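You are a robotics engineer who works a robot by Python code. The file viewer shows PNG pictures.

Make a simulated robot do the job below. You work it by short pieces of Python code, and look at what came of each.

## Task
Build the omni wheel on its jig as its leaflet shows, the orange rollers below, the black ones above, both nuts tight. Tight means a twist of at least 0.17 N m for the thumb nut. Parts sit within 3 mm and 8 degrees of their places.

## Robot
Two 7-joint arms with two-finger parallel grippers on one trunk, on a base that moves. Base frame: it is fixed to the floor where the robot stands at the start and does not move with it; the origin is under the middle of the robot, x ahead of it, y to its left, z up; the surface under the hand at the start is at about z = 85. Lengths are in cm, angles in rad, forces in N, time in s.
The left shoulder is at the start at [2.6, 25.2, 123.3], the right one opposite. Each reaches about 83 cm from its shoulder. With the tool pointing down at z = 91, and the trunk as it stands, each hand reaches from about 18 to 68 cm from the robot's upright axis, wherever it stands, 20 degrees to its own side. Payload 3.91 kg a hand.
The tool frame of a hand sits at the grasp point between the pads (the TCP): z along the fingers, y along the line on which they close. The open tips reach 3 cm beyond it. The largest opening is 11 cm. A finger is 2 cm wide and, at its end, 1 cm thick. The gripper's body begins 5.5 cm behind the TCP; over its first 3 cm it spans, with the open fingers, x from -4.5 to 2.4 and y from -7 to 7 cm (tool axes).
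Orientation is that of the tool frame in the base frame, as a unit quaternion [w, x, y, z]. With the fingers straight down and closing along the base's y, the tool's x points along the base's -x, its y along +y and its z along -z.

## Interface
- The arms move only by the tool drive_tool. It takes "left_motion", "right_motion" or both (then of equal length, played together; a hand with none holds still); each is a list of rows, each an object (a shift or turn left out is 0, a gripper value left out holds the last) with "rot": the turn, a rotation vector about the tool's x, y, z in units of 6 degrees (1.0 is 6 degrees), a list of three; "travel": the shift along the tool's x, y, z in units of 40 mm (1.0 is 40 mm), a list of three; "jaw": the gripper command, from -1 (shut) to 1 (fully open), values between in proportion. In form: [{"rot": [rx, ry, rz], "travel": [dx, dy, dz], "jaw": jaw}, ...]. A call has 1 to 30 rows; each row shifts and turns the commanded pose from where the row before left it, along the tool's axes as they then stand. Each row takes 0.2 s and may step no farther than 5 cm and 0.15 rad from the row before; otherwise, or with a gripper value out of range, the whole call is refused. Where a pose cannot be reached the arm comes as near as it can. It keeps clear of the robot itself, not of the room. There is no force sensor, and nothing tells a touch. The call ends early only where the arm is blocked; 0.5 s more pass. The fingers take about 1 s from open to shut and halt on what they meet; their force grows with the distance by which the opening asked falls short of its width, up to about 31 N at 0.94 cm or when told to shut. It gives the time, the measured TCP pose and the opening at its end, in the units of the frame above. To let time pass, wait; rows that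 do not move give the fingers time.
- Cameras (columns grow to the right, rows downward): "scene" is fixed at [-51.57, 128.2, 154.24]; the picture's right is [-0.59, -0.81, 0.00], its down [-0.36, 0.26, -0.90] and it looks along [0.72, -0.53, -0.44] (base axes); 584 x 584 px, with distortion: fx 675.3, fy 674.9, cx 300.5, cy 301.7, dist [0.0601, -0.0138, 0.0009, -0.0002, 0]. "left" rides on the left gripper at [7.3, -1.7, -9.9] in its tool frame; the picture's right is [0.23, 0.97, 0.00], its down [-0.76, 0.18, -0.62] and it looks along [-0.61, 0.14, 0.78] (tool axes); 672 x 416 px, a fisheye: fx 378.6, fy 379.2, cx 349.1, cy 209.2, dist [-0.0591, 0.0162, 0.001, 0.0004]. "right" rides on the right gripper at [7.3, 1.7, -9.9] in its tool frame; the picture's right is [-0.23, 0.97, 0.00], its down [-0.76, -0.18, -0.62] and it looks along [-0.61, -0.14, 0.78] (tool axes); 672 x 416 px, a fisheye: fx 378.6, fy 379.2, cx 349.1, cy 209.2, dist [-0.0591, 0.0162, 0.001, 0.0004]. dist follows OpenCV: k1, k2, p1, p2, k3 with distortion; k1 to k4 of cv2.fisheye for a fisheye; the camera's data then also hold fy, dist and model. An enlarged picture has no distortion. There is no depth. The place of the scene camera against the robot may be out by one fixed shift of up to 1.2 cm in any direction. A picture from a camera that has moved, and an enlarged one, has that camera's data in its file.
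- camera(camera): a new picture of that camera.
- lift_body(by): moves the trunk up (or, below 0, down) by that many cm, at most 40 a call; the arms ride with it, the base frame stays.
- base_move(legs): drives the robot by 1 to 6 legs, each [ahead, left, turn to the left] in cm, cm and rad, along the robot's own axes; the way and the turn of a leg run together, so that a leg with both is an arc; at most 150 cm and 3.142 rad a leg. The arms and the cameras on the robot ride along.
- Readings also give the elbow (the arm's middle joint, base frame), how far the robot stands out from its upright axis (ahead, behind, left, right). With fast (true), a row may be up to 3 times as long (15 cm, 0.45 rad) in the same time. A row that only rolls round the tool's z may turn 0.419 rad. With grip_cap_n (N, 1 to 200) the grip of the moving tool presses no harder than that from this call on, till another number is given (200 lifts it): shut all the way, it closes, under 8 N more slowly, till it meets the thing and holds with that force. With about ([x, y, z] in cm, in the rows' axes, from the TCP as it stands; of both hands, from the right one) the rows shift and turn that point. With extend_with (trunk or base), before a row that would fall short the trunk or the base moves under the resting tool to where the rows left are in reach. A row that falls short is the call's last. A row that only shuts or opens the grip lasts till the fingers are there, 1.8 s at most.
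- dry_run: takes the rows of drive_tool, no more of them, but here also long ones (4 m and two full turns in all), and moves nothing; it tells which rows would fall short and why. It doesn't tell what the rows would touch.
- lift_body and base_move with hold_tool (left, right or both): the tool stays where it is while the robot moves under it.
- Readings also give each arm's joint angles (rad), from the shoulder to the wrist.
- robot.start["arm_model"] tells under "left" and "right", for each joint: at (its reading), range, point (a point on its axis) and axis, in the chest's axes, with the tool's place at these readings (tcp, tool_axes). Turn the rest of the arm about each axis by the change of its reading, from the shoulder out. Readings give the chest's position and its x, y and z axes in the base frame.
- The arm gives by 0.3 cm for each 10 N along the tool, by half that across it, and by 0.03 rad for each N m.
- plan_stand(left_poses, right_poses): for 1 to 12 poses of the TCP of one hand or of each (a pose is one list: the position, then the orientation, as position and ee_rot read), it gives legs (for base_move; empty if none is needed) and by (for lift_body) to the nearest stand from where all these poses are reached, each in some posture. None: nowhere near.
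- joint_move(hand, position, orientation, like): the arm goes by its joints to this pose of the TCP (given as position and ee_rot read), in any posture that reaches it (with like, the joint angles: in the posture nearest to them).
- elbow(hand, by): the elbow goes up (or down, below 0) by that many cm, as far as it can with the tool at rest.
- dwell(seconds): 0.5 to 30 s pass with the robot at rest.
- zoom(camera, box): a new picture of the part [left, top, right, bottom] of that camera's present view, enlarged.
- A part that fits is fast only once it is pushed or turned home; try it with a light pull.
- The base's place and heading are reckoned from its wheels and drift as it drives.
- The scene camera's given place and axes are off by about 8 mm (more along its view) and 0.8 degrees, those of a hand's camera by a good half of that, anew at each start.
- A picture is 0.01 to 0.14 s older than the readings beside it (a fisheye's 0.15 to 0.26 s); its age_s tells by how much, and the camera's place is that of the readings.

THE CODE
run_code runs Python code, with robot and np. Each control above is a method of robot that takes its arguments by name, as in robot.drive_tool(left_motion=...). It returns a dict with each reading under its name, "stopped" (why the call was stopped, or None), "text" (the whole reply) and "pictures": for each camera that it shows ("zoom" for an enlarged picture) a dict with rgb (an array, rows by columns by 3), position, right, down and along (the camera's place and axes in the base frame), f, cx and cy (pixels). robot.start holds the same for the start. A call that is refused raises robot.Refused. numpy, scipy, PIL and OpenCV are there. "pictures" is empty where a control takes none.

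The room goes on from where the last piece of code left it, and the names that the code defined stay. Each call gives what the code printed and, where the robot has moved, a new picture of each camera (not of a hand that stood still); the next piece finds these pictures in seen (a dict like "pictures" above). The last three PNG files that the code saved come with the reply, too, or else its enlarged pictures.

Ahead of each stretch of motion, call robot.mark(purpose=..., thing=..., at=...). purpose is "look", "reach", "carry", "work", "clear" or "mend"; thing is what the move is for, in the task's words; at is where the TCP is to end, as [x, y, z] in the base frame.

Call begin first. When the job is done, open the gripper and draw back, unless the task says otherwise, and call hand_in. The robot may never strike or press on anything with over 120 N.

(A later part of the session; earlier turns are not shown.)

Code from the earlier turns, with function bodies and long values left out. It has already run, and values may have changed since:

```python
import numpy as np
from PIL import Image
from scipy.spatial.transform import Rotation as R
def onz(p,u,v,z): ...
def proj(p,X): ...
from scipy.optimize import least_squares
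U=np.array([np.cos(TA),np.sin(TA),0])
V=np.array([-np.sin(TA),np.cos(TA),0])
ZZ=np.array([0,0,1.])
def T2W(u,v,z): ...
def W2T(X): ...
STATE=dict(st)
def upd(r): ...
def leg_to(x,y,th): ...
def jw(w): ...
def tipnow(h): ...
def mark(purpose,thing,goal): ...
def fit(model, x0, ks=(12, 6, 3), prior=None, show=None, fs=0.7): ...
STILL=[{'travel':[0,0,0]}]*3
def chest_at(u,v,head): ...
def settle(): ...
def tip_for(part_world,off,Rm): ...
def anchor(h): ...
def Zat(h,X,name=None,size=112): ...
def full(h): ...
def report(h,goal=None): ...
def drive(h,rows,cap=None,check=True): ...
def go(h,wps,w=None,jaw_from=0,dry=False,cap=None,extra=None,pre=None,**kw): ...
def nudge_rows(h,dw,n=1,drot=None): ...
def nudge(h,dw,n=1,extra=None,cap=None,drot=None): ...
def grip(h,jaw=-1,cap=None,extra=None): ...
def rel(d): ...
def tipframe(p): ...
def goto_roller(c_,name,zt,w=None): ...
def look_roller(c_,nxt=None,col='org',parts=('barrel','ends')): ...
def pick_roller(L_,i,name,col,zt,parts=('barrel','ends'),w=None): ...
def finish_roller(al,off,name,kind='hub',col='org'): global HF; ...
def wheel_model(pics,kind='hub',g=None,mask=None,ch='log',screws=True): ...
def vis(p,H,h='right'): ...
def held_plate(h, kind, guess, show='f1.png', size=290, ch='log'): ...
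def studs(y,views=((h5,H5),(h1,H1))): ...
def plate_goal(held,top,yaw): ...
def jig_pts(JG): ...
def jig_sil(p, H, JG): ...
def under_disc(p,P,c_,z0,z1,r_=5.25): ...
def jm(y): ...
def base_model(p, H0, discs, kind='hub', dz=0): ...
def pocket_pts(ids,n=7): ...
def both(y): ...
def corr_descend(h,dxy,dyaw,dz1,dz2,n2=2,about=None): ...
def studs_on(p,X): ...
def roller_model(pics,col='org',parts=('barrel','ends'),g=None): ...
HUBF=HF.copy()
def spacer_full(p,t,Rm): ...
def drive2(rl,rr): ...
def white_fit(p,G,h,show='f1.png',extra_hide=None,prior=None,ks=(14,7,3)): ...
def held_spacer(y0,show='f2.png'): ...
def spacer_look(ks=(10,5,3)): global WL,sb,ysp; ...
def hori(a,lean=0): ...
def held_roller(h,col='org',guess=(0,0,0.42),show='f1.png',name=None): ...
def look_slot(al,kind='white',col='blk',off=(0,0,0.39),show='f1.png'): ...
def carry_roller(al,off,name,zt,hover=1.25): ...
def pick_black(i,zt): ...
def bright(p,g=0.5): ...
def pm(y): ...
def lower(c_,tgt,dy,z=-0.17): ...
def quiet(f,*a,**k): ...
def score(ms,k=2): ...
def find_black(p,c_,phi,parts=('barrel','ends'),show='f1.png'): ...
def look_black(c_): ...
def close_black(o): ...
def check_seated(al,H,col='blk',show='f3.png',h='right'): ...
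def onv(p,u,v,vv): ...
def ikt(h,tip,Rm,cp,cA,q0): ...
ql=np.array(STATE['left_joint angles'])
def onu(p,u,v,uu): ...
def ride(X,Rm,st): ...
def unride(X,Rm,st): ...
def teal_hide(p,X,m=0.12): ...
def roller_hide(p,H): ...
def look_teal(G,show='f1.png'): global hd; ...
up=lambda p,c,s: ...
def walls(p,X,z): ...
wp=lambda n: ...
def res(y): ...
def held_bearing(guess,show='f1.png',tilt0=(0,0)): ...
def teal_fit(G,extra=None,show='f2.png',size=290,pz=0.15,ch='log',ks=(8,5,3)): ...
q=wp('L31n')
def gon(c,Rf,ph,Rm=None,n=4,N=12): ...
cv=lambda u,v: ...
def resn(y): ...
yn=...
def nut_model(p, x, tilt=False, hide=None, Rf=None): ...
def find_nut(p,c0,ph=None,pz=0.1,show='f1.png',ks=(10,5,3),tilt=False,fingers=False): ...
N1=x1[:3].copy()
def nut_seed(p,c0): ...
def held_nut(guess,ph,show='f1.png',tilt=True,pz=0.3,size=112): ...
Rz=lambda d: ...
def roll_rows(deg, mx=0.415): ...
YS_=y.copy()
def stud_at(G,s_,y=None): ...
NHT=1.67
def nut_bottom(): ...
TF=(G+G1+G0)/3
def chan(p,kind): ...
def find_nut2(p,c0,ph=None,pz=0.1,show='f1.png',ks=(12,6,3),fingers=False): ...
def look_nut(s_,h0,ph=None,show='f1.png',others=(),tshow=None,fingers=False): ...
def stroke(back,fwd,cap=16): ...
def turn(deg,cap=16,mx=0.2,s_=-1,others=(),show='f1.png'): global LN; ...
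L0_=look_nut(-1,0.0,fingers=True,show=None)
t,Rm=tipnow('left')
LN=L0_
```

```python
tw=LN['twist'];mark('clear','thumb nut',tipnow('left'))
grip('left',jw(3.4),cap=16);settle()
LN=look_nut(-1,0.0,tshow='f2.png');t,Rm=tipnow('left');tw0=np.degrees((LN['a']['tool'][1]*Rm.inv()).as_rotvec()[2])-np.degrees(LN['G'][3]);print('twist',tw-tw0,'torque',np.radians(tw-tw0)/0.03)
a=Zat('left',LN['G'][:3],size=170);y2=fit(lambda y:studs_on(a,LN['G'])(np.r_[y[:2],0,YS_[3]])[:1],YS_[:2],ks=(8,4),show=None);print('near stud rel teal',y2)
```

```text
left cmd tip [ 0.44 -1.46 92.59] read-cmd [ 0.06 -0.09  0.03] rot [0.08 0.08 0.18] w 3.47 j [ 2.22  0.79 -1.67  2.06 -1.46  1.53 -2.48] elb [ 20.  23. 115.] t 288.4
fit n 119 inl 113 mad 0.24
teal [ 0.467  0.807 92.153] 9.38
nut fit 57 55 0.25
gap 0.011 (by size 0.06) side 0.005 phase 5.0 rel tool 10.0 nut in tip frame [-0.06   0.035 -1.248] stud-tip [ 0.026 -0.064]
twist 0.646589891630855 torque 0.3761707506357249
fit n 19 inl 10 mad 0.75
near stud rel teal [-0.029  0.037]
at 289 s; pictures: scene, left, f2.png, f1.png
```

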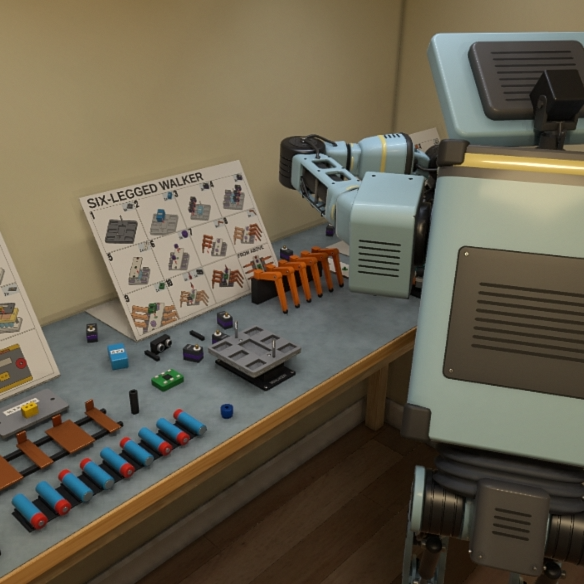

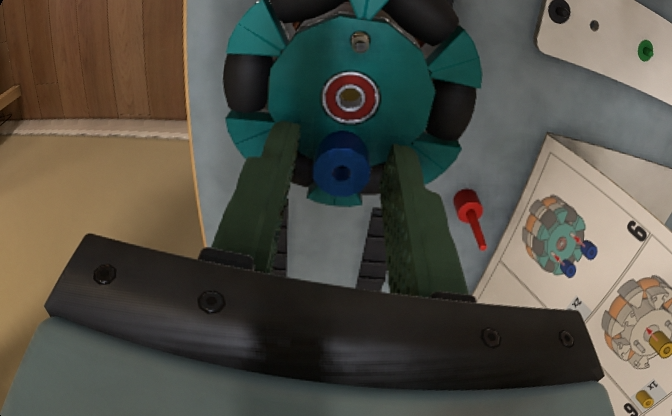

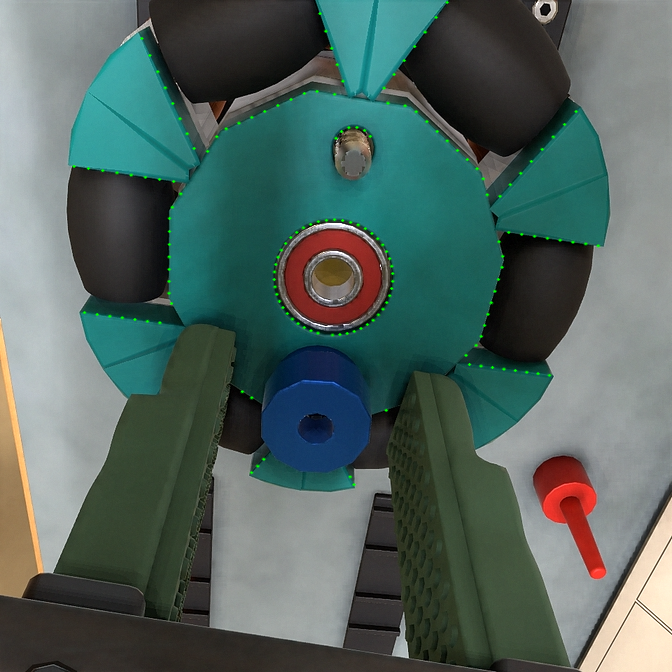

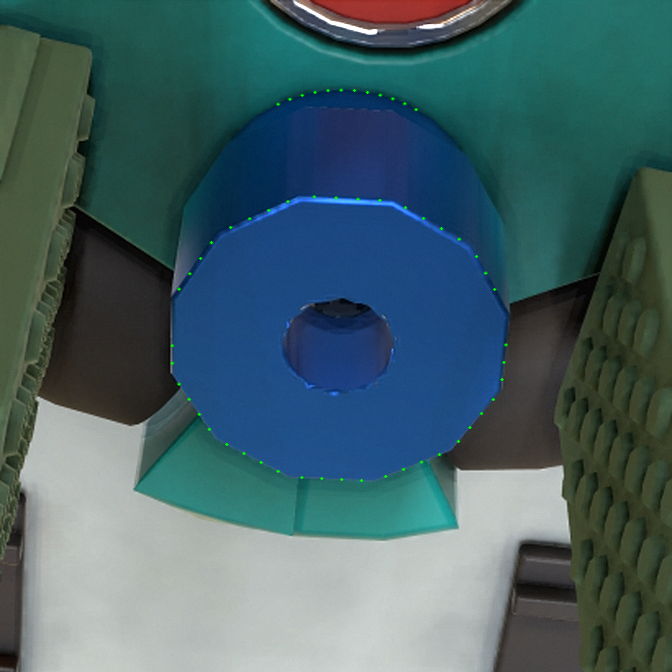

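```python
print('holder edge',W2T(onz(q,237,484,86)),W2T(onz(q,430,387,86)),'battery',W2T(onz(q,370,455,86.5)),'jig corner',W2T(onz(q,215,268,89)),'its stud',W2T(onz(q,76,248,93)))
N2=np.r_[yn[:2],86.67];A3=(-45,24,-25)
cp,cA=chest_at(A3[0],A3[1],A3[2]+9.6)
for n,tip,Rm,j7 in [('nut2',N2-1.15*ZZ,hori(77.5),-1.5),('hover',N2+10*ZZ,hori(77.5),-1.5),('stud',stud_at(TF,1),hori(210),2.5),('stud',stud_at(TF,1),hori(-90),-2.5)]:
    x,e,pts=ikt('left',tip,Rm,cp,cA,np.r_[ql[:6],j7]);print(n,round(e,3),np.round(x,2),'elb',W2T(pts[3]).round(0),'d',np.linalg.norm(pts[5]-pts[1]).round(1))
b=T2W(A3[0],A3[1],0);leg=leg_to(b[0],b[1],np.radians(A3[2]+9.6));print(leg)
x0,y0,t0=STATE['robot x, y, heading'];Lt_=T2W(1,8,98)
for s in np.linspace(0,1,7):
    w=leg[2]*s+1e-9;Vm=np.array([[np.sin(w)/w,-(1-np.cos(w))/w],[(1-np.cos(w))/w,np.sin(w)/w]]);d=R.from_euler('z',t0).apply(np.r_[Vm@np.array(leg[:2])*s,0]);bb=np.r_[x0,y0,0]+d
    f=lambda X:W2T(bb+R.from_euler('z',w).apply(np.array(X)-np.r_[x0,y0,0])).round(0)
    print(W2T(bb).round(0)[:2],'Ltip',f(Lt_),'Lelb',f(STATE['left_elbow']),'Rtip',f(tipnow('right')[0]),'Relb',f(STATE['right_elbow']))
```

```text
holder edge [-1.477 69.858 86.   ] [-6.208 69.825 86.   ] battery [-4.285 70.449 86.5  ] jig corner [-4.246 59.347 89.   ] its stud [-2.945 52.966 93.   ]
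nut2 0.0 [ 2.01  2.27 -1.72  2.28 -1.67  1.41 -1.32] elb [-34.  77. 113.] d 32.3
hover 0.0 [ 2.19  2.25 -1.4   2.27 -1.45  1.83 -1.31] elb [-33.  77. 110.] d 32.6
stud 0.0 [ 2.19  0.22 -1.64  1.55 -1.45  1.53  2.3 ] elb [  3.  34. 116.] d 49.9
stud 0.0 [ 2.18  0.22 -1.64  1.55 -1.45  1.53 -2.94] elb [  3.  34. 116.] d 49.9
[-2.872991209455665, -8.374918641168332, 0.6232192951928732]
[-37.  28.] Ltip [ 1.  8. 98.] Lelb [ 20.  23. 115.] Rtip [-37. -19. 101.] Relb [-67. -20. 120.]
[-39.  28.] Ltip [ 1. 12. 98.] Lelb [ 18.  29. 115.] Rtip [-33. -19. 101.] Relb [-63. -23. 120.]
[-40.  27.] Ltip [ 1. 16. 98.] Lelb [ 17.  34. 115.] Rtip [-30. -19. 101.] Relb [-59. -26. 120.]
[-41.  27.] Ltip [ 1. 19. 98.] Lelb [ 14.  39. 115.] Rtip [-26. -18. 101.] Relb [-55. -28. 120.]
[-43.  26.] Ltip [ 0. 23. 98.] Lelb [ 11.  44. 115.] Rtip [-23. -17. 101.] Relb [-50. -30. 120.]
[-44.  25.] Ltip [-1. 27. 98.] Lelb [  8.  49. 115.] Rtip [-20. -16. 101.] Relb [-46. -32. 120.]
[-45.  24.] Ltip [-2. 30. 98.] Lelb [  4.  53. 115.] Rtip [-17. -14. 101.] Relb [-41. -32. 120.]
at 289 s; pictures: none, as the robot has not moved
```

```python
t,Rm=tipnow('left');g=(T2W(1,9,98.5),Rz(52)*Rm)
mark('clear','thumb nut',g)
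go('left',[(t+4.5*ZZ,Rz(18)*Rm),g],blend=2.5,rstep=0.145)
mark('reach','second thumb nut',(N2+1.0*ZZ,hori(77.5)))
r=upd(robot.base_move(legs=[leg]));settle();anchor('left');anchor('right');report('left');report('right')
print(W2T(np.r_[STATE['robot x, y, heading'][:2],0]),np.degrees(STATE['robot x, y, heading'][2])-9.6)
pl=full('left');print(proj(pl,N2))
t,Rm=tipnow('left');wps=[(T2W(-5,58,97.5),hori(62)),(N2+7*ZZ,hori(74)),(N2+1.2*ZZ,hori(77.5))]
Ps,Qs=go('left',wps,blend=3,rstep=0.145,dry=True);print([W2T(P_+Q_.apply([0,0,3])).round(1).tolist() for P_,Q_ in zip(Ps,Qs)])
```

```text
left cmd tip [ 1.   9.  98.5] read-cmd [-0.03  0.1   0.04] rot [0.03 0.11 0.18] w 3.47 j [ 2.43  1.07 -1.64  2.36 -1.27  1.62 -1.54] elb [ 21.  33. 118.] t 290.9
left cmd tip [-2.77 30.97 98.5 ] read-cmd [0.18 0.02 0.07] rot [-0.06  0.12  0.03] w 3.47 j [ 2.43  1.07 -1.64  2.36 -1.27  1.62 -1.54] elb [ -0.  62. 118.] t 293.5
right cmd tip [-16.61 -13.79 101.36] read-cmd [-0.02  0.    0.09] rot [ 0.04  0.14 -0.18] w 3.2 j [ 2.46  0.92 -1.65  2.11 -1.25  1.65 -0.87] elb [-40. -33. 120.] t 293.5
[-45.129  23.941   0.   ] -24.66879001194065
[[691.87  123.069]]
14 rows: every row is in reach
[[-2.8, 31.0, 98.5], [-2.9, 32.3, 98.4], [-3.1, 35.0, 98.3], [-3.4, 38.1, 98.2], [-3.6, 41.2, 98.1], [-3.9, 44.3, 98.0], [-4.1, 47.3, 97.9], [-4.4, 50.4, 97.8], [-4.6, 53.5, 97.7], [-4.9, 56.6, 97.5], [-5.1, 60.3, 96.4], [-5.4, 63.8, 94.8], [-5.5, 66.1, 92.0], [-5.5, 66.3, 89.2], [-5.5, 66.3, 87.9]]
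at 294 s; pictures: scene, right, left
```

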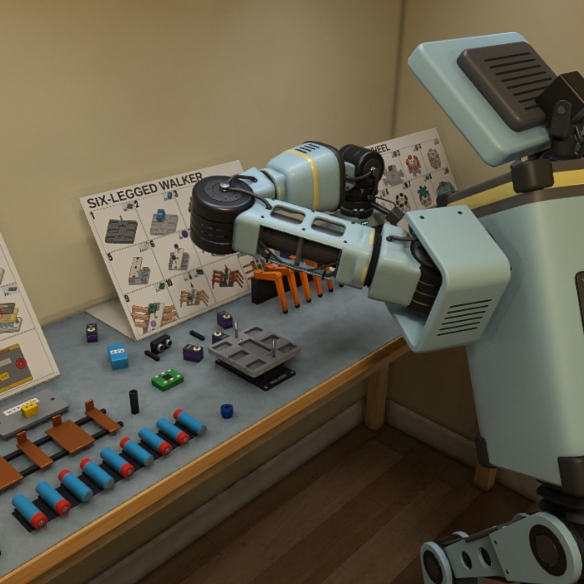

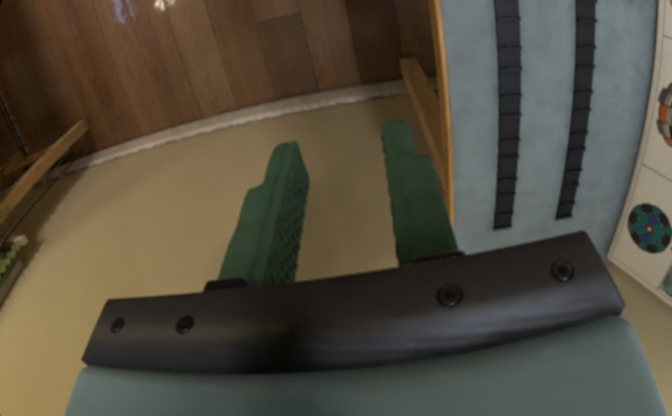

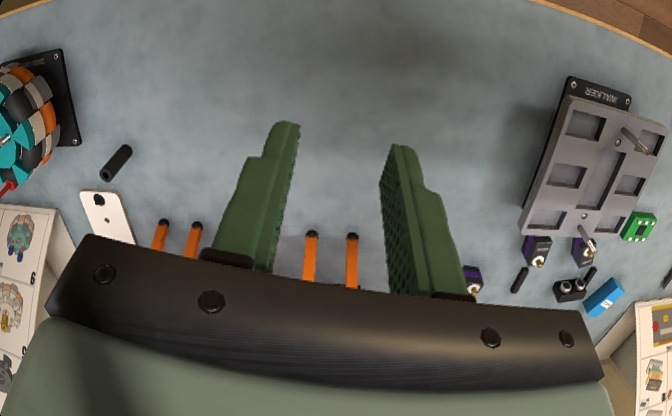

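```python
wps=[(T2W(-0.5,45,98),hori(28)),(T2W(-4,59,97.3),hori(62)),(N2+7*ZZ,hori(74)),(N2+1.2*ZZ,hori(77.5))]
mark('reach','second thumb nut',(N2-1.15*ZZ,hori(77.5)))
go('left',wps,blend=3,rstep=0.145);settle()
a=Zat('left',N2,'L35n',size=112);c0=nut_seed(a,N2);print(W2T(c0))
x2=find_nut2(a,c0,pz=0.15);t,Rm=tipframe(a);print(W2T(x2[:3]),'phase',np.degrees(x2[3]-HUBF[3])%30,'tip frame',Rm.inv().apply(x2[:3]-t).round(3))
```

```text
left cmd tip [-5.53 66.28 87.87] read-cmd [ 0.29 -0.06 -0.05] rot [-0.24  0.09  0.03] w 3.47 j [ 2.02  2.27 -1.62  2.29 -1.6   1.49 -1.33] elb [-34.  77. 112.] t 297.5
[-5.64  66.464 86.67 ]
nut fit 44 39 0.38
[-5.842 66.501 86.484] phase 17.686669490345928 tip frame [-0.153  0.351  1.386]
at 298 s; pictures: scene, left, f1.png
```

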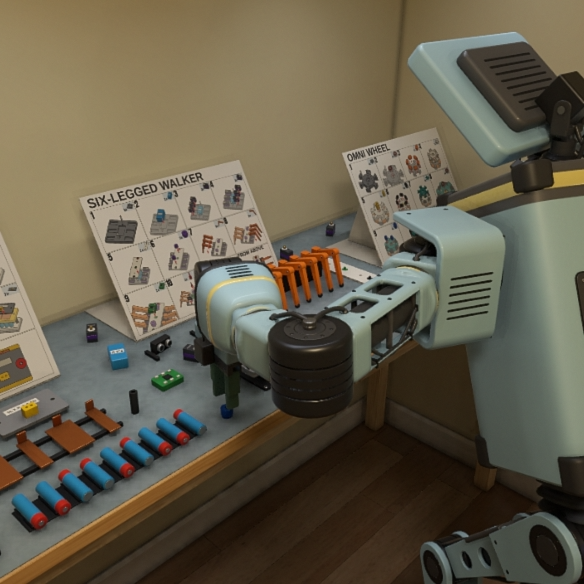

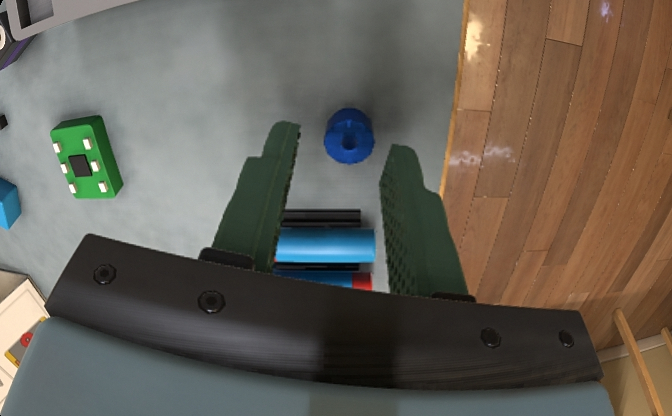

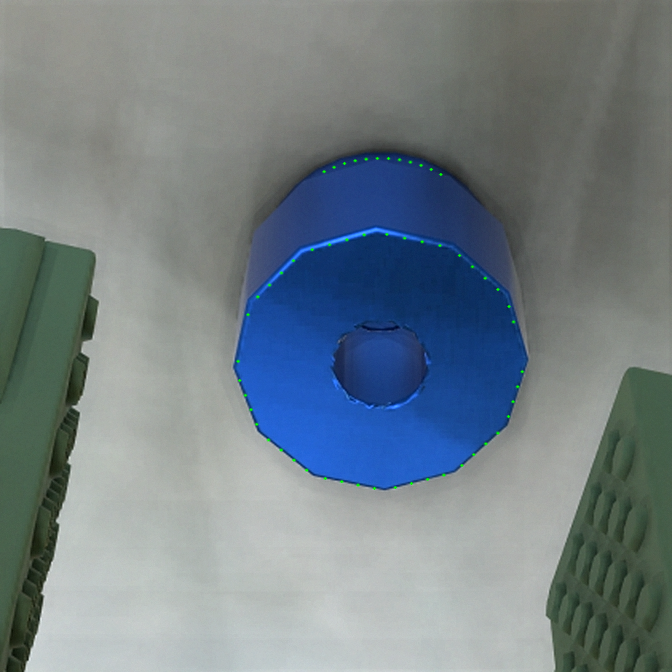

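```python
x2=find_nut(a,onz(a,*proj(a,x2[:3])[0],86.67),ph=x2[3],ks=(8,5,3),pz=0.15,show='f2.png')
c=onz(a,*proj(a,x2[:3])[0],(x2[2]+86.67)/2)
t,Rm=tipnow('left');dy=np.radians((np.degrees(x2[3]-HUBF[3])-77.5+15)%30-15);print(W2T(c),np.degrees(dy))
goal=c-1.15*ZZ
corr_descend('left',goal-t,dy,0.6,t[2]-goal[2],n2=2)
a=Zat('left',c,size=112);x2=find_nut(a,c,ph=x2[3],ks=(14,6,3),pz=0.2);t,Rm=tipframe(a);print('tip frame',Rm.inv().apply(x2[:3]-t).round(3))
```

```text
fit n 61 inl 59 mad 0.65
nut [-5.845 66.5   86.492] phase 17.8 []
[-5.843 66.452 86.581] 0.2509321975721548
left cmd tip [-5.84 66.45 85.43] read-cmd [ 0.11 -0.03  0.01] rot [-0.16  0.16  0.11] w 3.47 j [ 2.02  2.28 -1.7   2.29 -1.66  1.43 -1.33] elb [-35.  77. 112.] t 299.1
fit n 57 inl 54 mad 0.51
nut [-5.727 66.431 86.48 ] phase 17.7 []
tip frame [ 0.001 -0.117 -1.049]
at 300 s; pictures: scene, left, f2.png, f1.png
```

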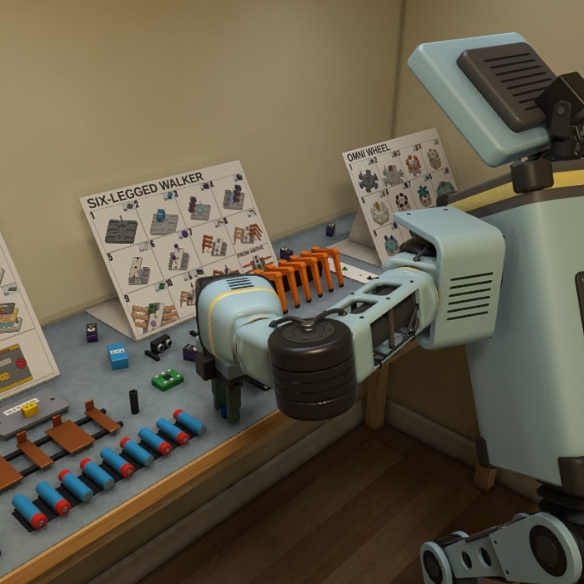

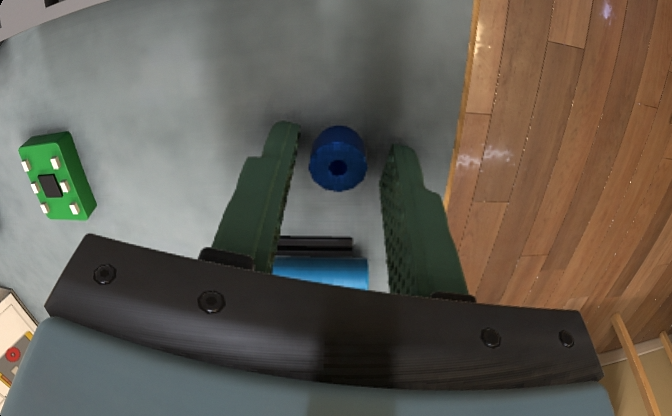

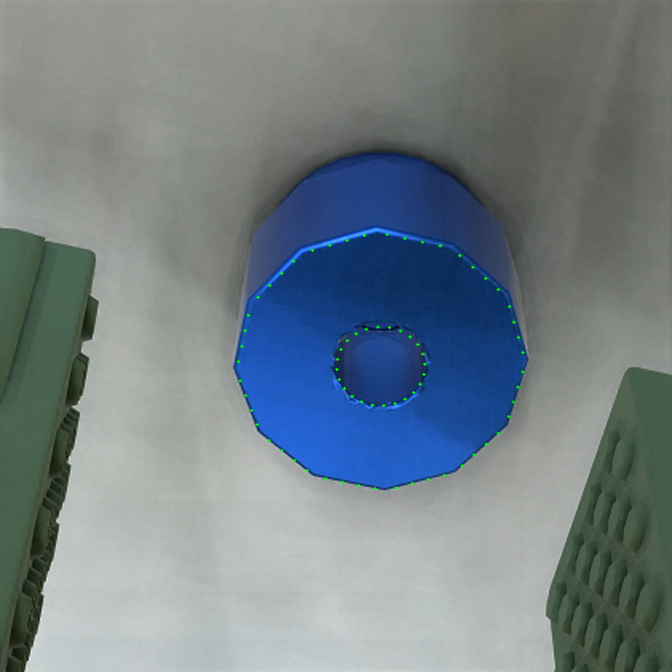

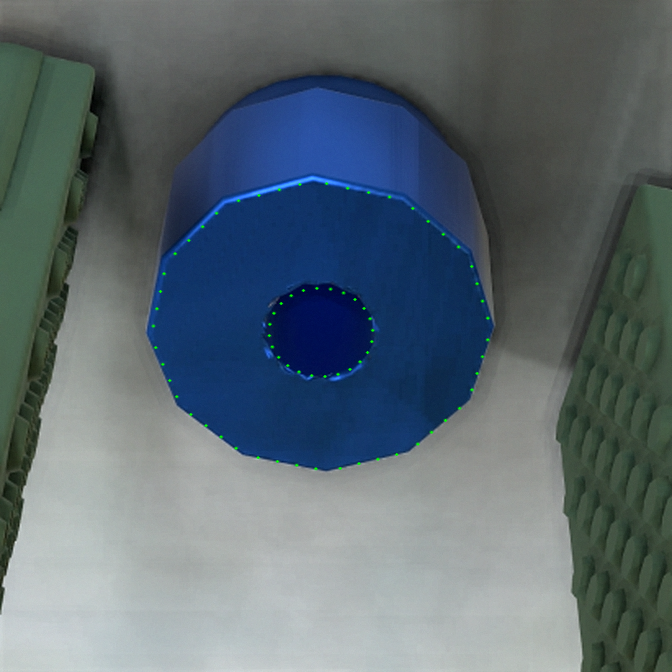

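```python
def corners(p,vs,Rc_=1.087,c0=None):
    def f(y,sg): return np.ravel([proj(p,[y[0]+Rc_*np.cos(y[3]+sg*k*np.pi/6),y[1]+Rc_*np.sin(y[3]+sg*k*np.pi/6),y[2]])[0]-np.array(uv) for k,uv in enumerate(vs)])
    v0=onz(p,*vs[0],c0[2])-c0;s=least_squares(f,np.r_[c0,np.arctan2(v0[1],v0[0])],args=(-1,));t,Rm=tipframe(p)
    print(W2T(s.x[:3]),'tip frame',Rm.inv().apply(s.x[:3]-t).round(3),'res',np.abs(s.fun).max().round(1),'f',p['f']);return s.x
vs=[(317,177),(404,195),(472,251),(495,326),(473,401),(409,453),(326,471),(242,454),(177,403),(147,328),(162,253),(226,197)]
corners(a,vs,c0=x2[:3])
corners(wp('L35n'),[(377,228),(453,244),(509,293),(529,360),(511,424),(456,471),(385,490),(313,475),(257,430),(233,366),(247,301),(302,248)],c0=x2[:3])
corners(wp('L34n'),[(321,242),(398,261),(453,311),(469,377),(447,437),(392,479),(322,492),(250,476),(195,431),(173,368),(190,305),(245,258)],c0=N1)
pl=full('left');print('bench edge',W2T(onz(pl,472,100,85)),'holder',W2T(onz(pl,352,238,86)))
print(STATE['left_position'],W2T(STATE['left_position']))
```

```text
[-5.732 66.254 86.726] tip frame [ 0.177 -0.147 -1.295] res 3.5 f 2195.8
[-5.845 66.344 86.739] tip frame [0.002 0.322 1.132] res 2.9 f 2142.6
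[39.742 -0.032 86.695] tip frame [-0.139 -0.078  1.018] res 1.1 f 2142.6
bench edge [-10.865  63.902  85.   ] holder [-6.381 70.336 86.   ]
[28.31, 81.46, 88.42] [-5.719 66.444 88.42 ]
at 300 s; pictures: none, as the robot has not moved
```

```python
t,Rm=tipnow('left');d=Rm.apply([0.16,-0.13,-0.08])
mark('reach','second thumb nut',(t+d,Rm))
rows=nudge_rows('left',d,1);drive('left',rows+[{'jaw':-1.0}],cap=16);settle()
t,Rm=tipnow('left');a=Zat('left',t+Rm.apply([0,0,-1.2]),'L36n',size=112);Image.fromarray(bright(a,0.6)).save('a1.png')
o2,xn,a=held_nut((0,0,-1.2),0,tilt=False,pz=0.02)
```

```text
left cmd tip [-5.75 66.27 85.51] read-cmd [ 0.08  0.12 -0.04] rot [-0.32  0.01  0.43] w 2.13 j [ 2.02  2.28 -1.7   2.29 -1.65  1.43 -1.32] elb [-35.  77. 112.] t 300.6
fit n 50 inl 39 mad 0.42
nut [-5.738 66.365 86.476] phase 17.400000000000006 []
held nut [-0.093  0.01  -0.966] phase rel tool -0.4
at 301 s; pictures: scene, left, a1.png, f1.png
```

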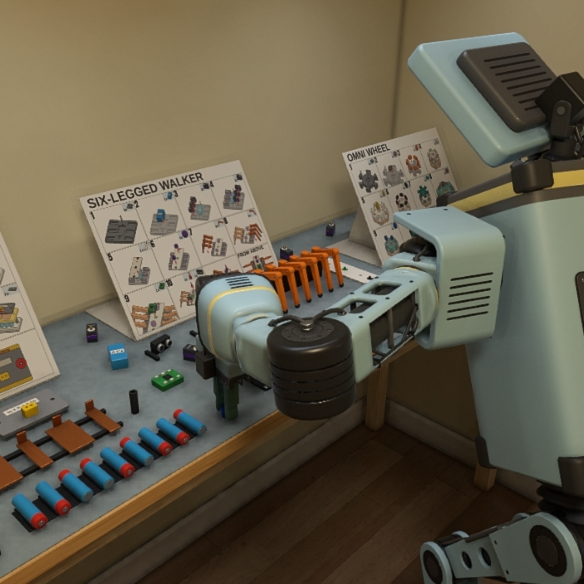

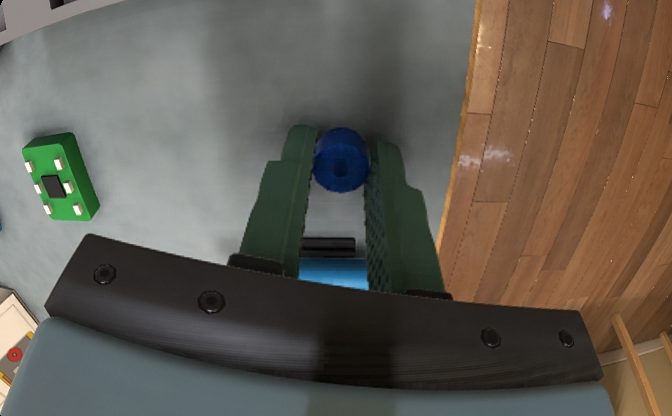

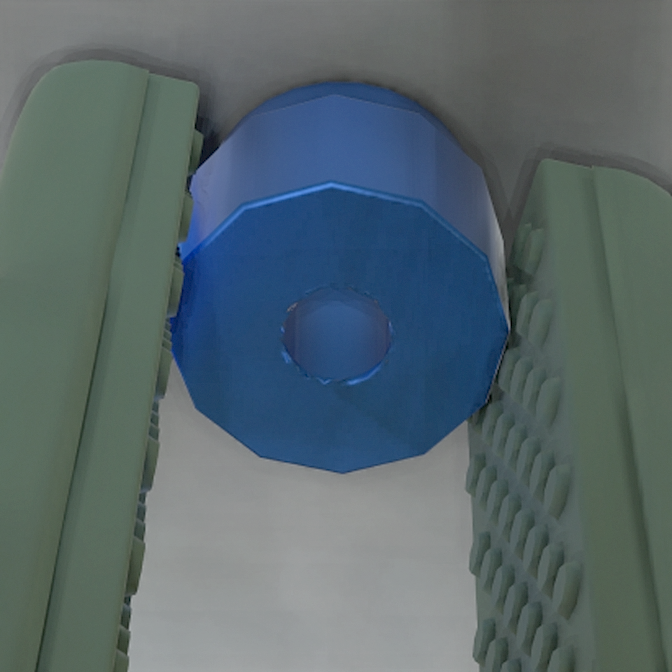

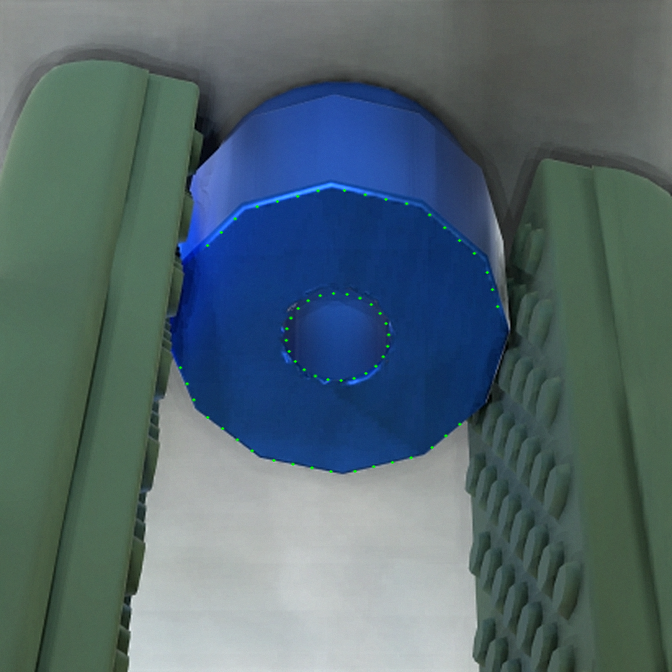

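```python
a=wp('L36n');xc=corners(a,[(331,182),(424,202),(490,259),(511,337),(488,406),(425,454),(344,473),(262,457),(196,409),(171,340),(186,258),(244,204)],c0=xn[:3])
t,Rm=tipframe(a);on=Rm.inv().apply(xc[:3]-t)
t,Rg=tipnow('left');S_=stud_at(TF,1)
for aa in(215,225,235):
    cp=np.array(STATE['chest position']);x,e,pts=ikt('left',S_+2*ZZ,hori(aa),cp,STATE['chest axes'],np.r_[ql[:6],2.5]);print(aa,x.round(2))
RF=hori(227);gh=tip_for(S_+(NHT+2.3)*ZZ,on,RF)
wps=[(t+7.5*ZZ,hori(90)),(T2W(-4,58,98),hori(115)),(T2W(0,42,98),hori(150)),(T2W(0.4,12,98),hori(205)),(gh,RF)]
Ps,Qs=go('left',wps,blend=3,rstep=0.145,dry=True);print([W2T(P_+Q_.apply([0,0,3])).round(1).tolist() for P_,Q_ in zip(Ps,Qs)])
print('right hand',W2T(tipnow('right')[0]),W2T(full('right')['position']))
```

```text
[-5.754 66.219 86.685] tip frame [ 0.054 -0.003 -1.174] res 4.7 f 2195.8
215 [ 2.23  0.22 -1.62  1.55 -1.41  1.56  2.38]
225 [ 2.24  0.22 -1.63  1.55 -1.4   1.56  2.56]
235 [ 2.24  0.22 -1.63  1.55 -1.4   1.55  2.73]
21 rows: every row is in reach
[[-5.7, 66.3, 85.5], [-5.7, 66.3, 86.9], [-5.7, 66.3, 89.8], [-5.5, 65.3, 93.3], [-5.0, 62.7, 95.1], [-4.4, 60.0, 96.8], [-3.7, 57.0, 97.8], [-2.8, 53.3, 98.0], [-1.9, 49.6, 98.0], [-1.0, 45.9, 98.0], [-0.2, 42.0, 98.0], [0.1, 38.1, 98.0], [0.1, 34.2, 98.0], [0.2, 30.2, 98.0], [0.2, 26.3, 98.0], [0.3, 22.4, 98.0], [0.3, 18.4, 98.0], [0.4, 14.5, 98.0], [0.4, 10.7, 97.7], [0.4, 7.3, 96.9], [0.4, 4.5, 96.3], [0.4, 3.2, 96.0]]
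right hand [-16.611 -13.791 101.365] [-15.131  -6.306 114.521]
at 301 s; pictures: scene
```

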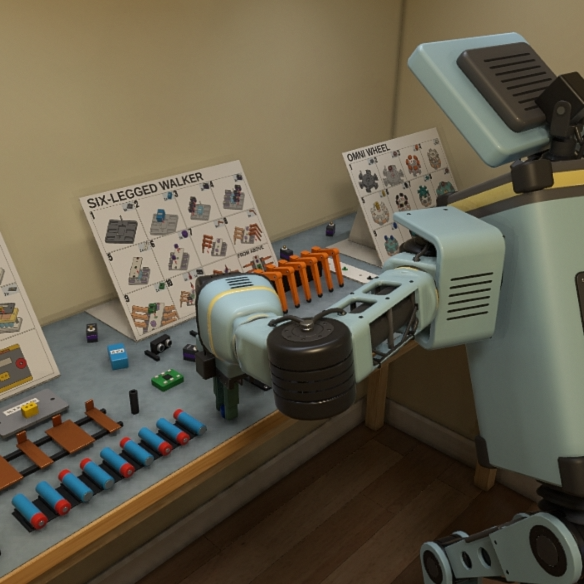

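```python
RF=hori(235);gh=tip_for(S_+(NHT+2.3)*ZZ,on,RF)
wps=[(t+7.5*ZZ,hori(94)),(T2W(-4,58,98),hori(120)),(T2W(0,42,98),hori(153)),(T2W(0.4,12,98),hori(212)),(gh,RF)]
mark('carry','second thumb nut',(gh-2.9*ZZ,RF))
go('left',wps,blend=3,rstep=0.145);settle()
def nut_bottom(): t,Rm=tipnow('left');return t+Rm.apply(on)-NHT*ZZ
t,Rm=tipnow('left');a=Zat('left',t+Rm.apply([0,0,-1.2]),'L37n',size=112);Image.fromarray(bright(a,0.6)).save('a1.png')
nb=nut_bottom();ex=lambda:[(nut_bottom(),nut_bottom()[2],nut_bottom()[2]+1.7,1.2),(stud_at(TF,-1),TF[2],TF[2]+1.7,1.2)]
G=teal_fit(TF,ex(),ks=(20,10,4));TF=G.copy();G=teal_fit(TF,ex(),ks=(6,3),pz=0.3)
a=Zat('left',G[:3],size=170);y2=fit(lambda y:studs_on(a,G)(np.r_[y[:2],0,YS_[3]])[:1],YS_[:2],ks=(10,4),show='f1.png');print('near stud rel teal',y2)
```

```text
left cmd tip [ 0.44  3.19 95.98] read-cmd [ 0.18 -0.11  0.25] rot [-0.    0.   -0.01] w 2.13 j [ 2.14  0.21 -1.49  1.53 -1.5   1.67  2.74] elb [  3.  34. 115.] t 305.8
fit n 107 inl 98 mad 0.25
teal [ 0.442  1.05  91.973] 9.5
fit n 100 inl 94 mad 0.22
teal [ 0.443  1.05  91.971] 9.49
fit n 17 inl 10 mad 0.93
near stud rel teal [-0.026  0.037]
at 306 s; pictures: scene, left, a1.png, f2.png, f1.png
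```

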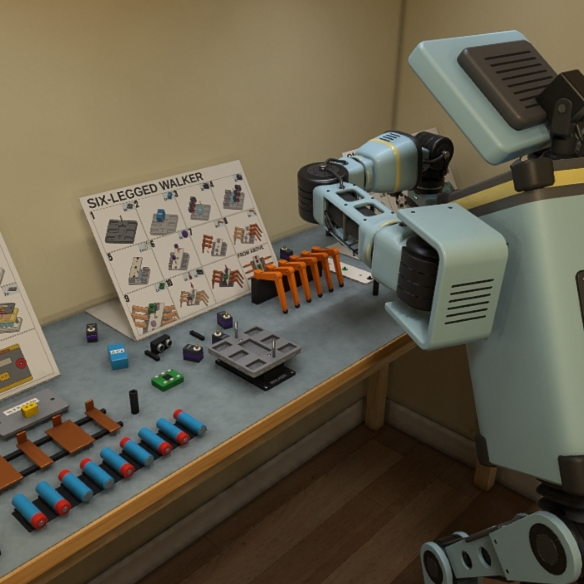

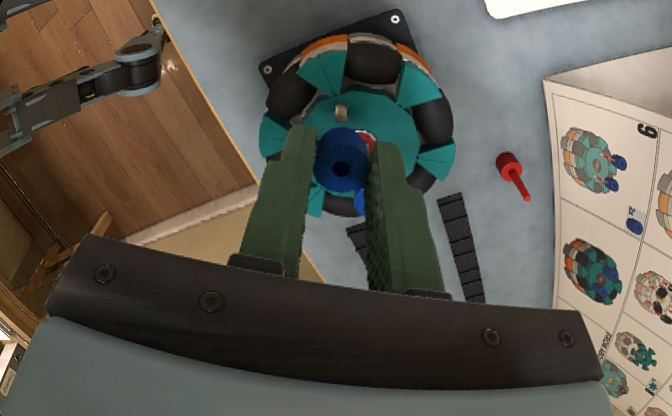

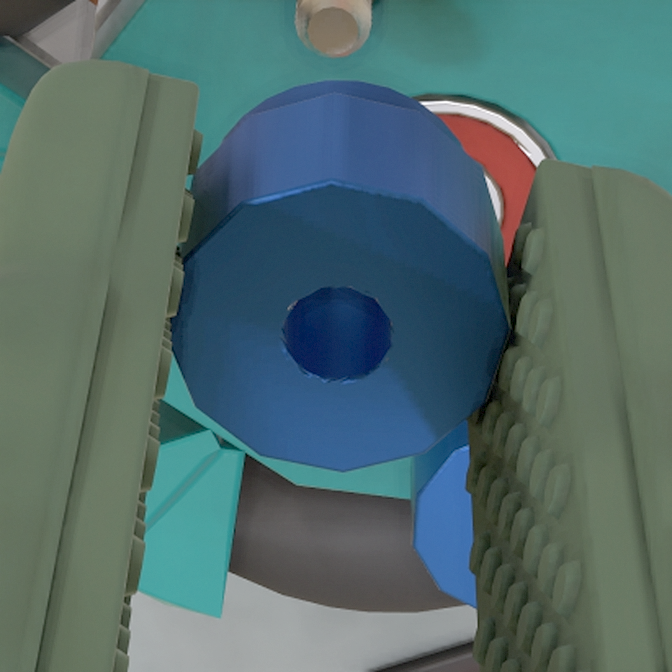

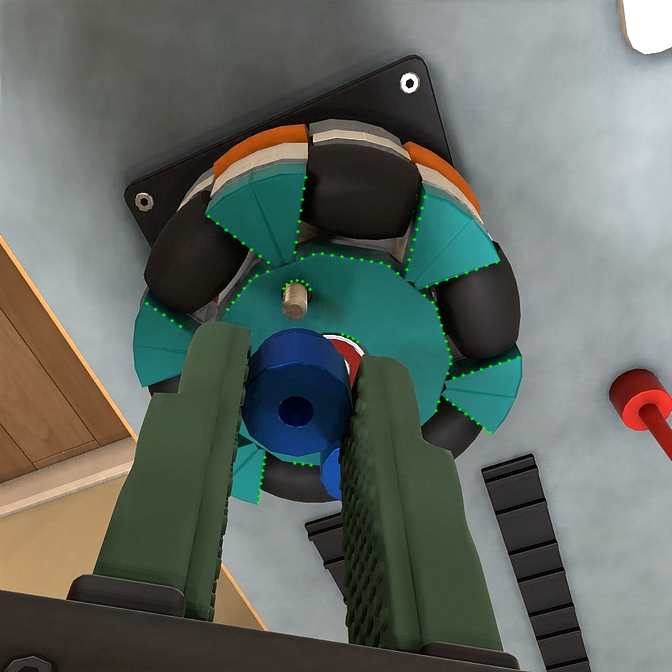

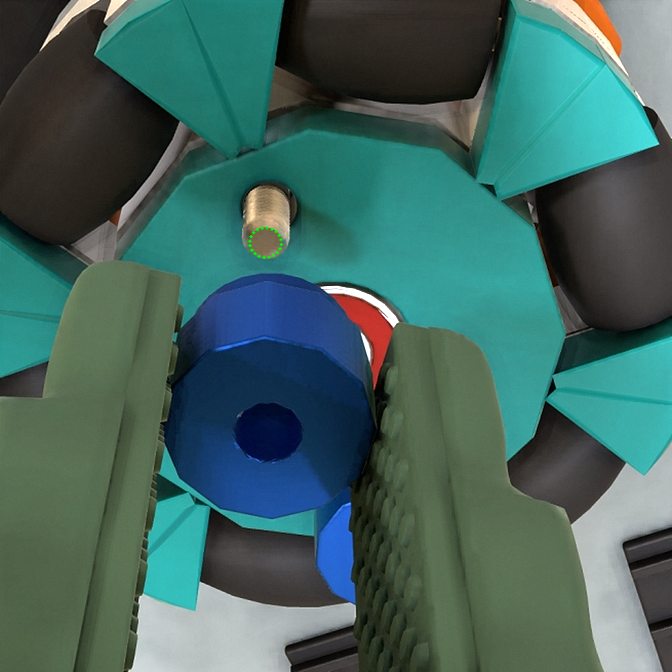

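```python
YS_=np.array([-0.012,0.028,0.0064,1.1]);TF=G.copy()
e=nut_bottom()-stud_at(G,1);print('nut - stud',rel(e).round(3))
corr_descend('left',-e,0,0.7,e[2]-0.3,n2=2)
G=teal_fit(G,ex(),pz=0.1);e=nut_bottom()-stud_at(G,1);print('nut - stud',rel(e).round(3))
```

```text
nut - stud [ 0.044 -0.19   2.415]
left cmd tip [ 0.39  3.38 93.87] read-cmd [ 0.24 -0.05  0.28] rot [-0.13 -0.22 -0.01] w 2.13 j [ 2.11  0.22 -1.51  1.55 -1.53  1.65  2.74] elb [  4.  34. 114.] t 307.2
fit n 86 inl 83 mad 0.25
teal [ 0.309  1.015 91.947] 9.57
nut - stud [0.138 0.035 0.323]
at 308 s; pictures: scene, left, f2.png
```

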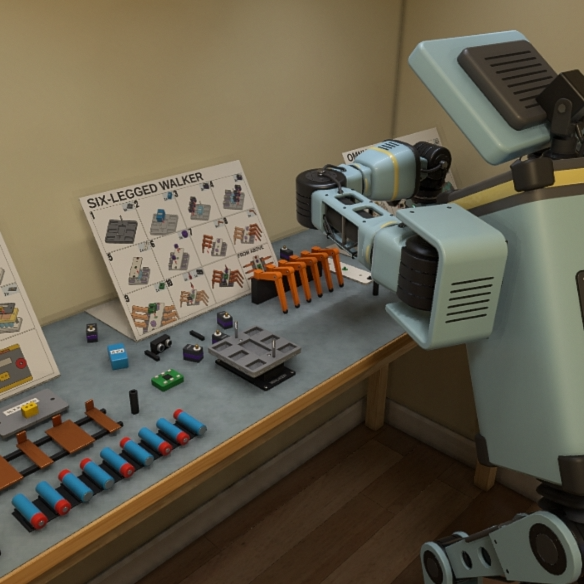

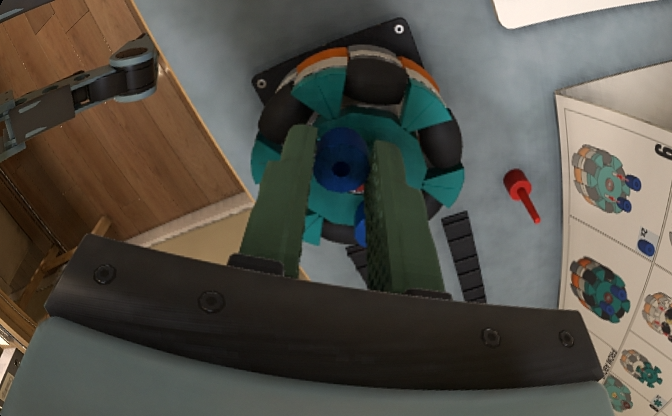

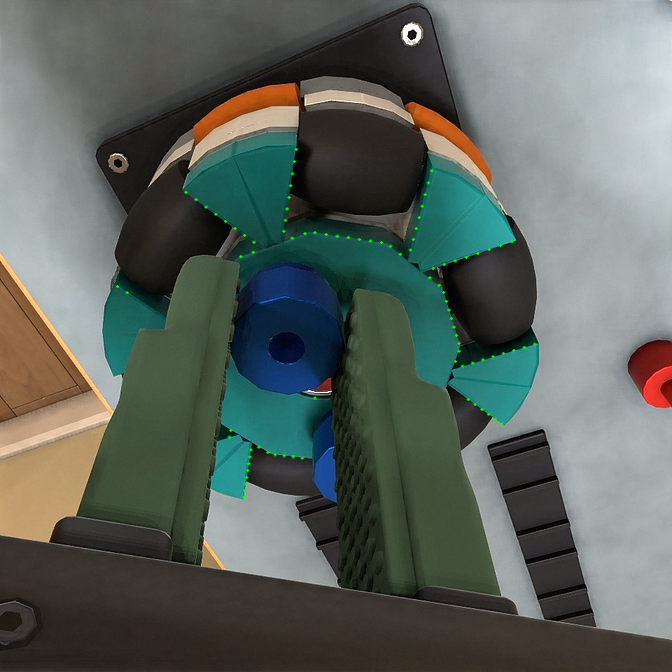

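```python
nudge('left',np.r_[-e[:2],-0.15],1);settle()
G=teal_fit(G,ex(),pz=0.1,show=None);e=nut_bottom()-stud_at(G,1);print('nut - stud',rel(e).round(3))
if np.linalg.norm(e[:2])<0.09:
    G0=G.copy();corr_descend('left',-0.7*e,0,0.1,e[2]+0.62,n2=3)
    G=teal_fit(G,ex(),pz=0.3);e=nut_bottom()-stud_at(G,1);print('nut - stud',rel(e).round(3),'apparent shift',rel(G[:3]-G0[:3]).round(3))
    TF=G.copy();LN=look_nut(1,0.45,fingers=True,others=(-1,))
```

```text
left cmd tip [ 0.25  3.35 93.72] read-cmd [0.41 0.09 0.17] rot [-0.13 -0.22 -0.01] w 2.13 j [ 2.11  0.22 -1.51  1.56 -1.53  1.64  2.74] elb [  4.  34. 114.] t 308.1
fit n 84 inl 83 mad 0.27
teal [ 0.327  0.981 91.986] 9.61
nut - stud [-0.017  0.034  0.134]
left cmd tip [ 0.27  3.32 92.96] read-cmd [0.26 0.   0.15] rot [-0.03 -0.16 -0.01] w 2.13 j [ 2.09  0.22 -1.52  1.56 -1.54  1.63  2.74] elb [  4.  34. 113.] t 309.8
fit n 83 inl 83 mad 0.3
teal [ 0.335  1.015 92.039] 10.1
nut - stud [ 0.007 -0.024 -0.673] apparent shift [0.008 0.034 0.053]
fit n 83 inl 82 mad 0.32
teal [ 0.334  1.018 92.044] 10.09
nut fit 42 40 0.2
gap 0.419 (by size 0.41) side 0.000 phase 24.6 rel tool -0.4 nut in tip frame [ 0.069 -0.022 -1.171] stud-tip [0.02  0.073]
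at 310 s; pictures: scene, left, f2.png, f1.png
```

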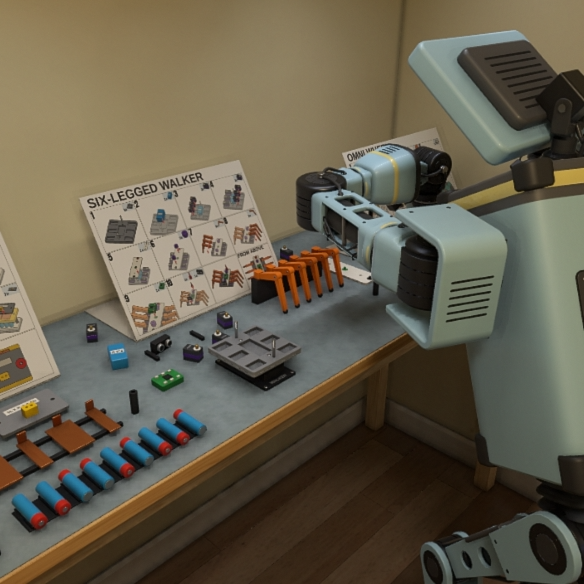

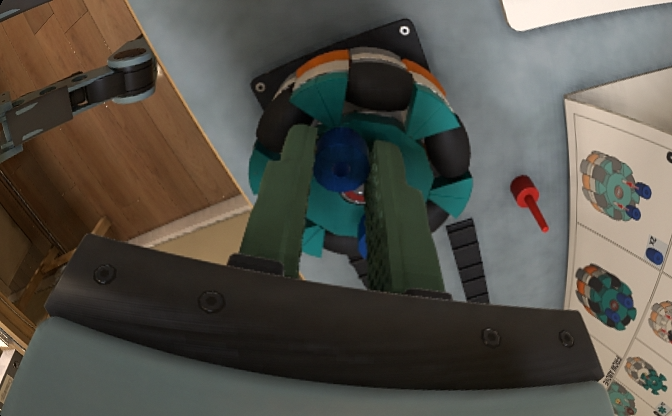

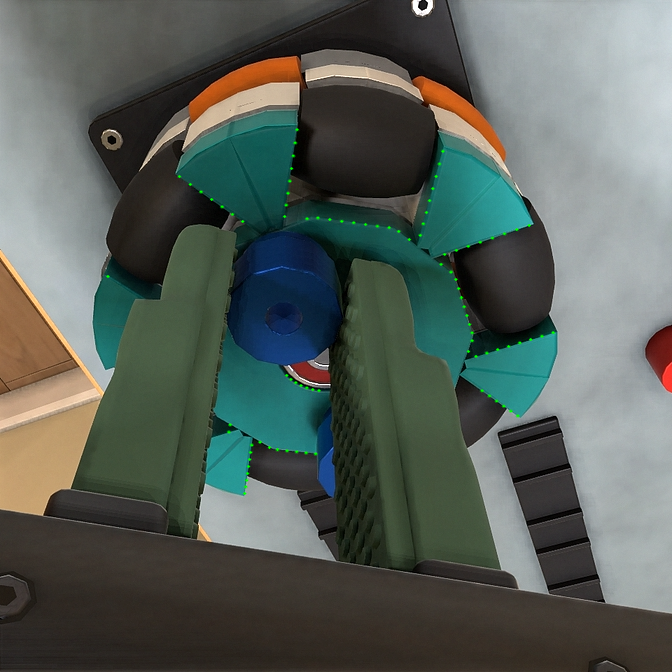

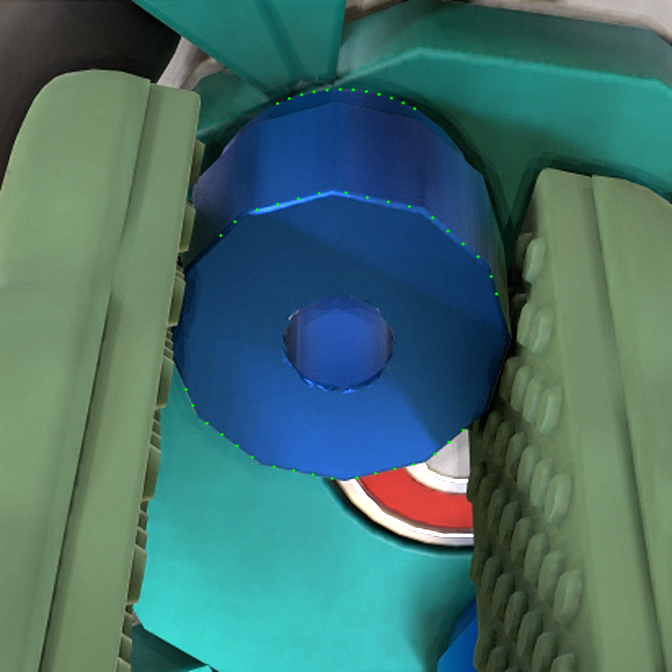

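```python
mark('work','second thumb nut',tipnow('left'))
rows=nudge_rows('left',0.01*U+0.04*V-0.1*ZZ,1)+roll_rows(-315)
drive('left',rows,cap=16);settle()
TF[3]=np.radians(9.5);h=LN['gap'];LN=look_nut(1,0.33,fingers=True,others=(-1,),tshow='f2.png');print('sank',h-LN['gap'])
```

```text
left cmd tip [ 0.28  3.36 92.86] read-cmd [0.27 0.04 0.11] rot [ 0.09 -0.07  0.1 ] w 2.13 j [ 2.07  0.22 -1.48  1.56 -1.57  1.67 -2.75] elb [  4.  34. 112.] t 313.8
fit n 60 inl 57 mad 0.19
teal [ 0.292  1.026 91.993] 10.04
nut fit 45 42 0.29
gap 0.333 (by size 0.37) side 0.001 phase 10.3 rel tool -0.2 nut in tip frame [ 0.046 -0.019 -1.134] stud-tip [-0.03   0.042]
sank 0.08554322845576223
at 314 s; pictures: scene, left, f2.png, f1.png
```

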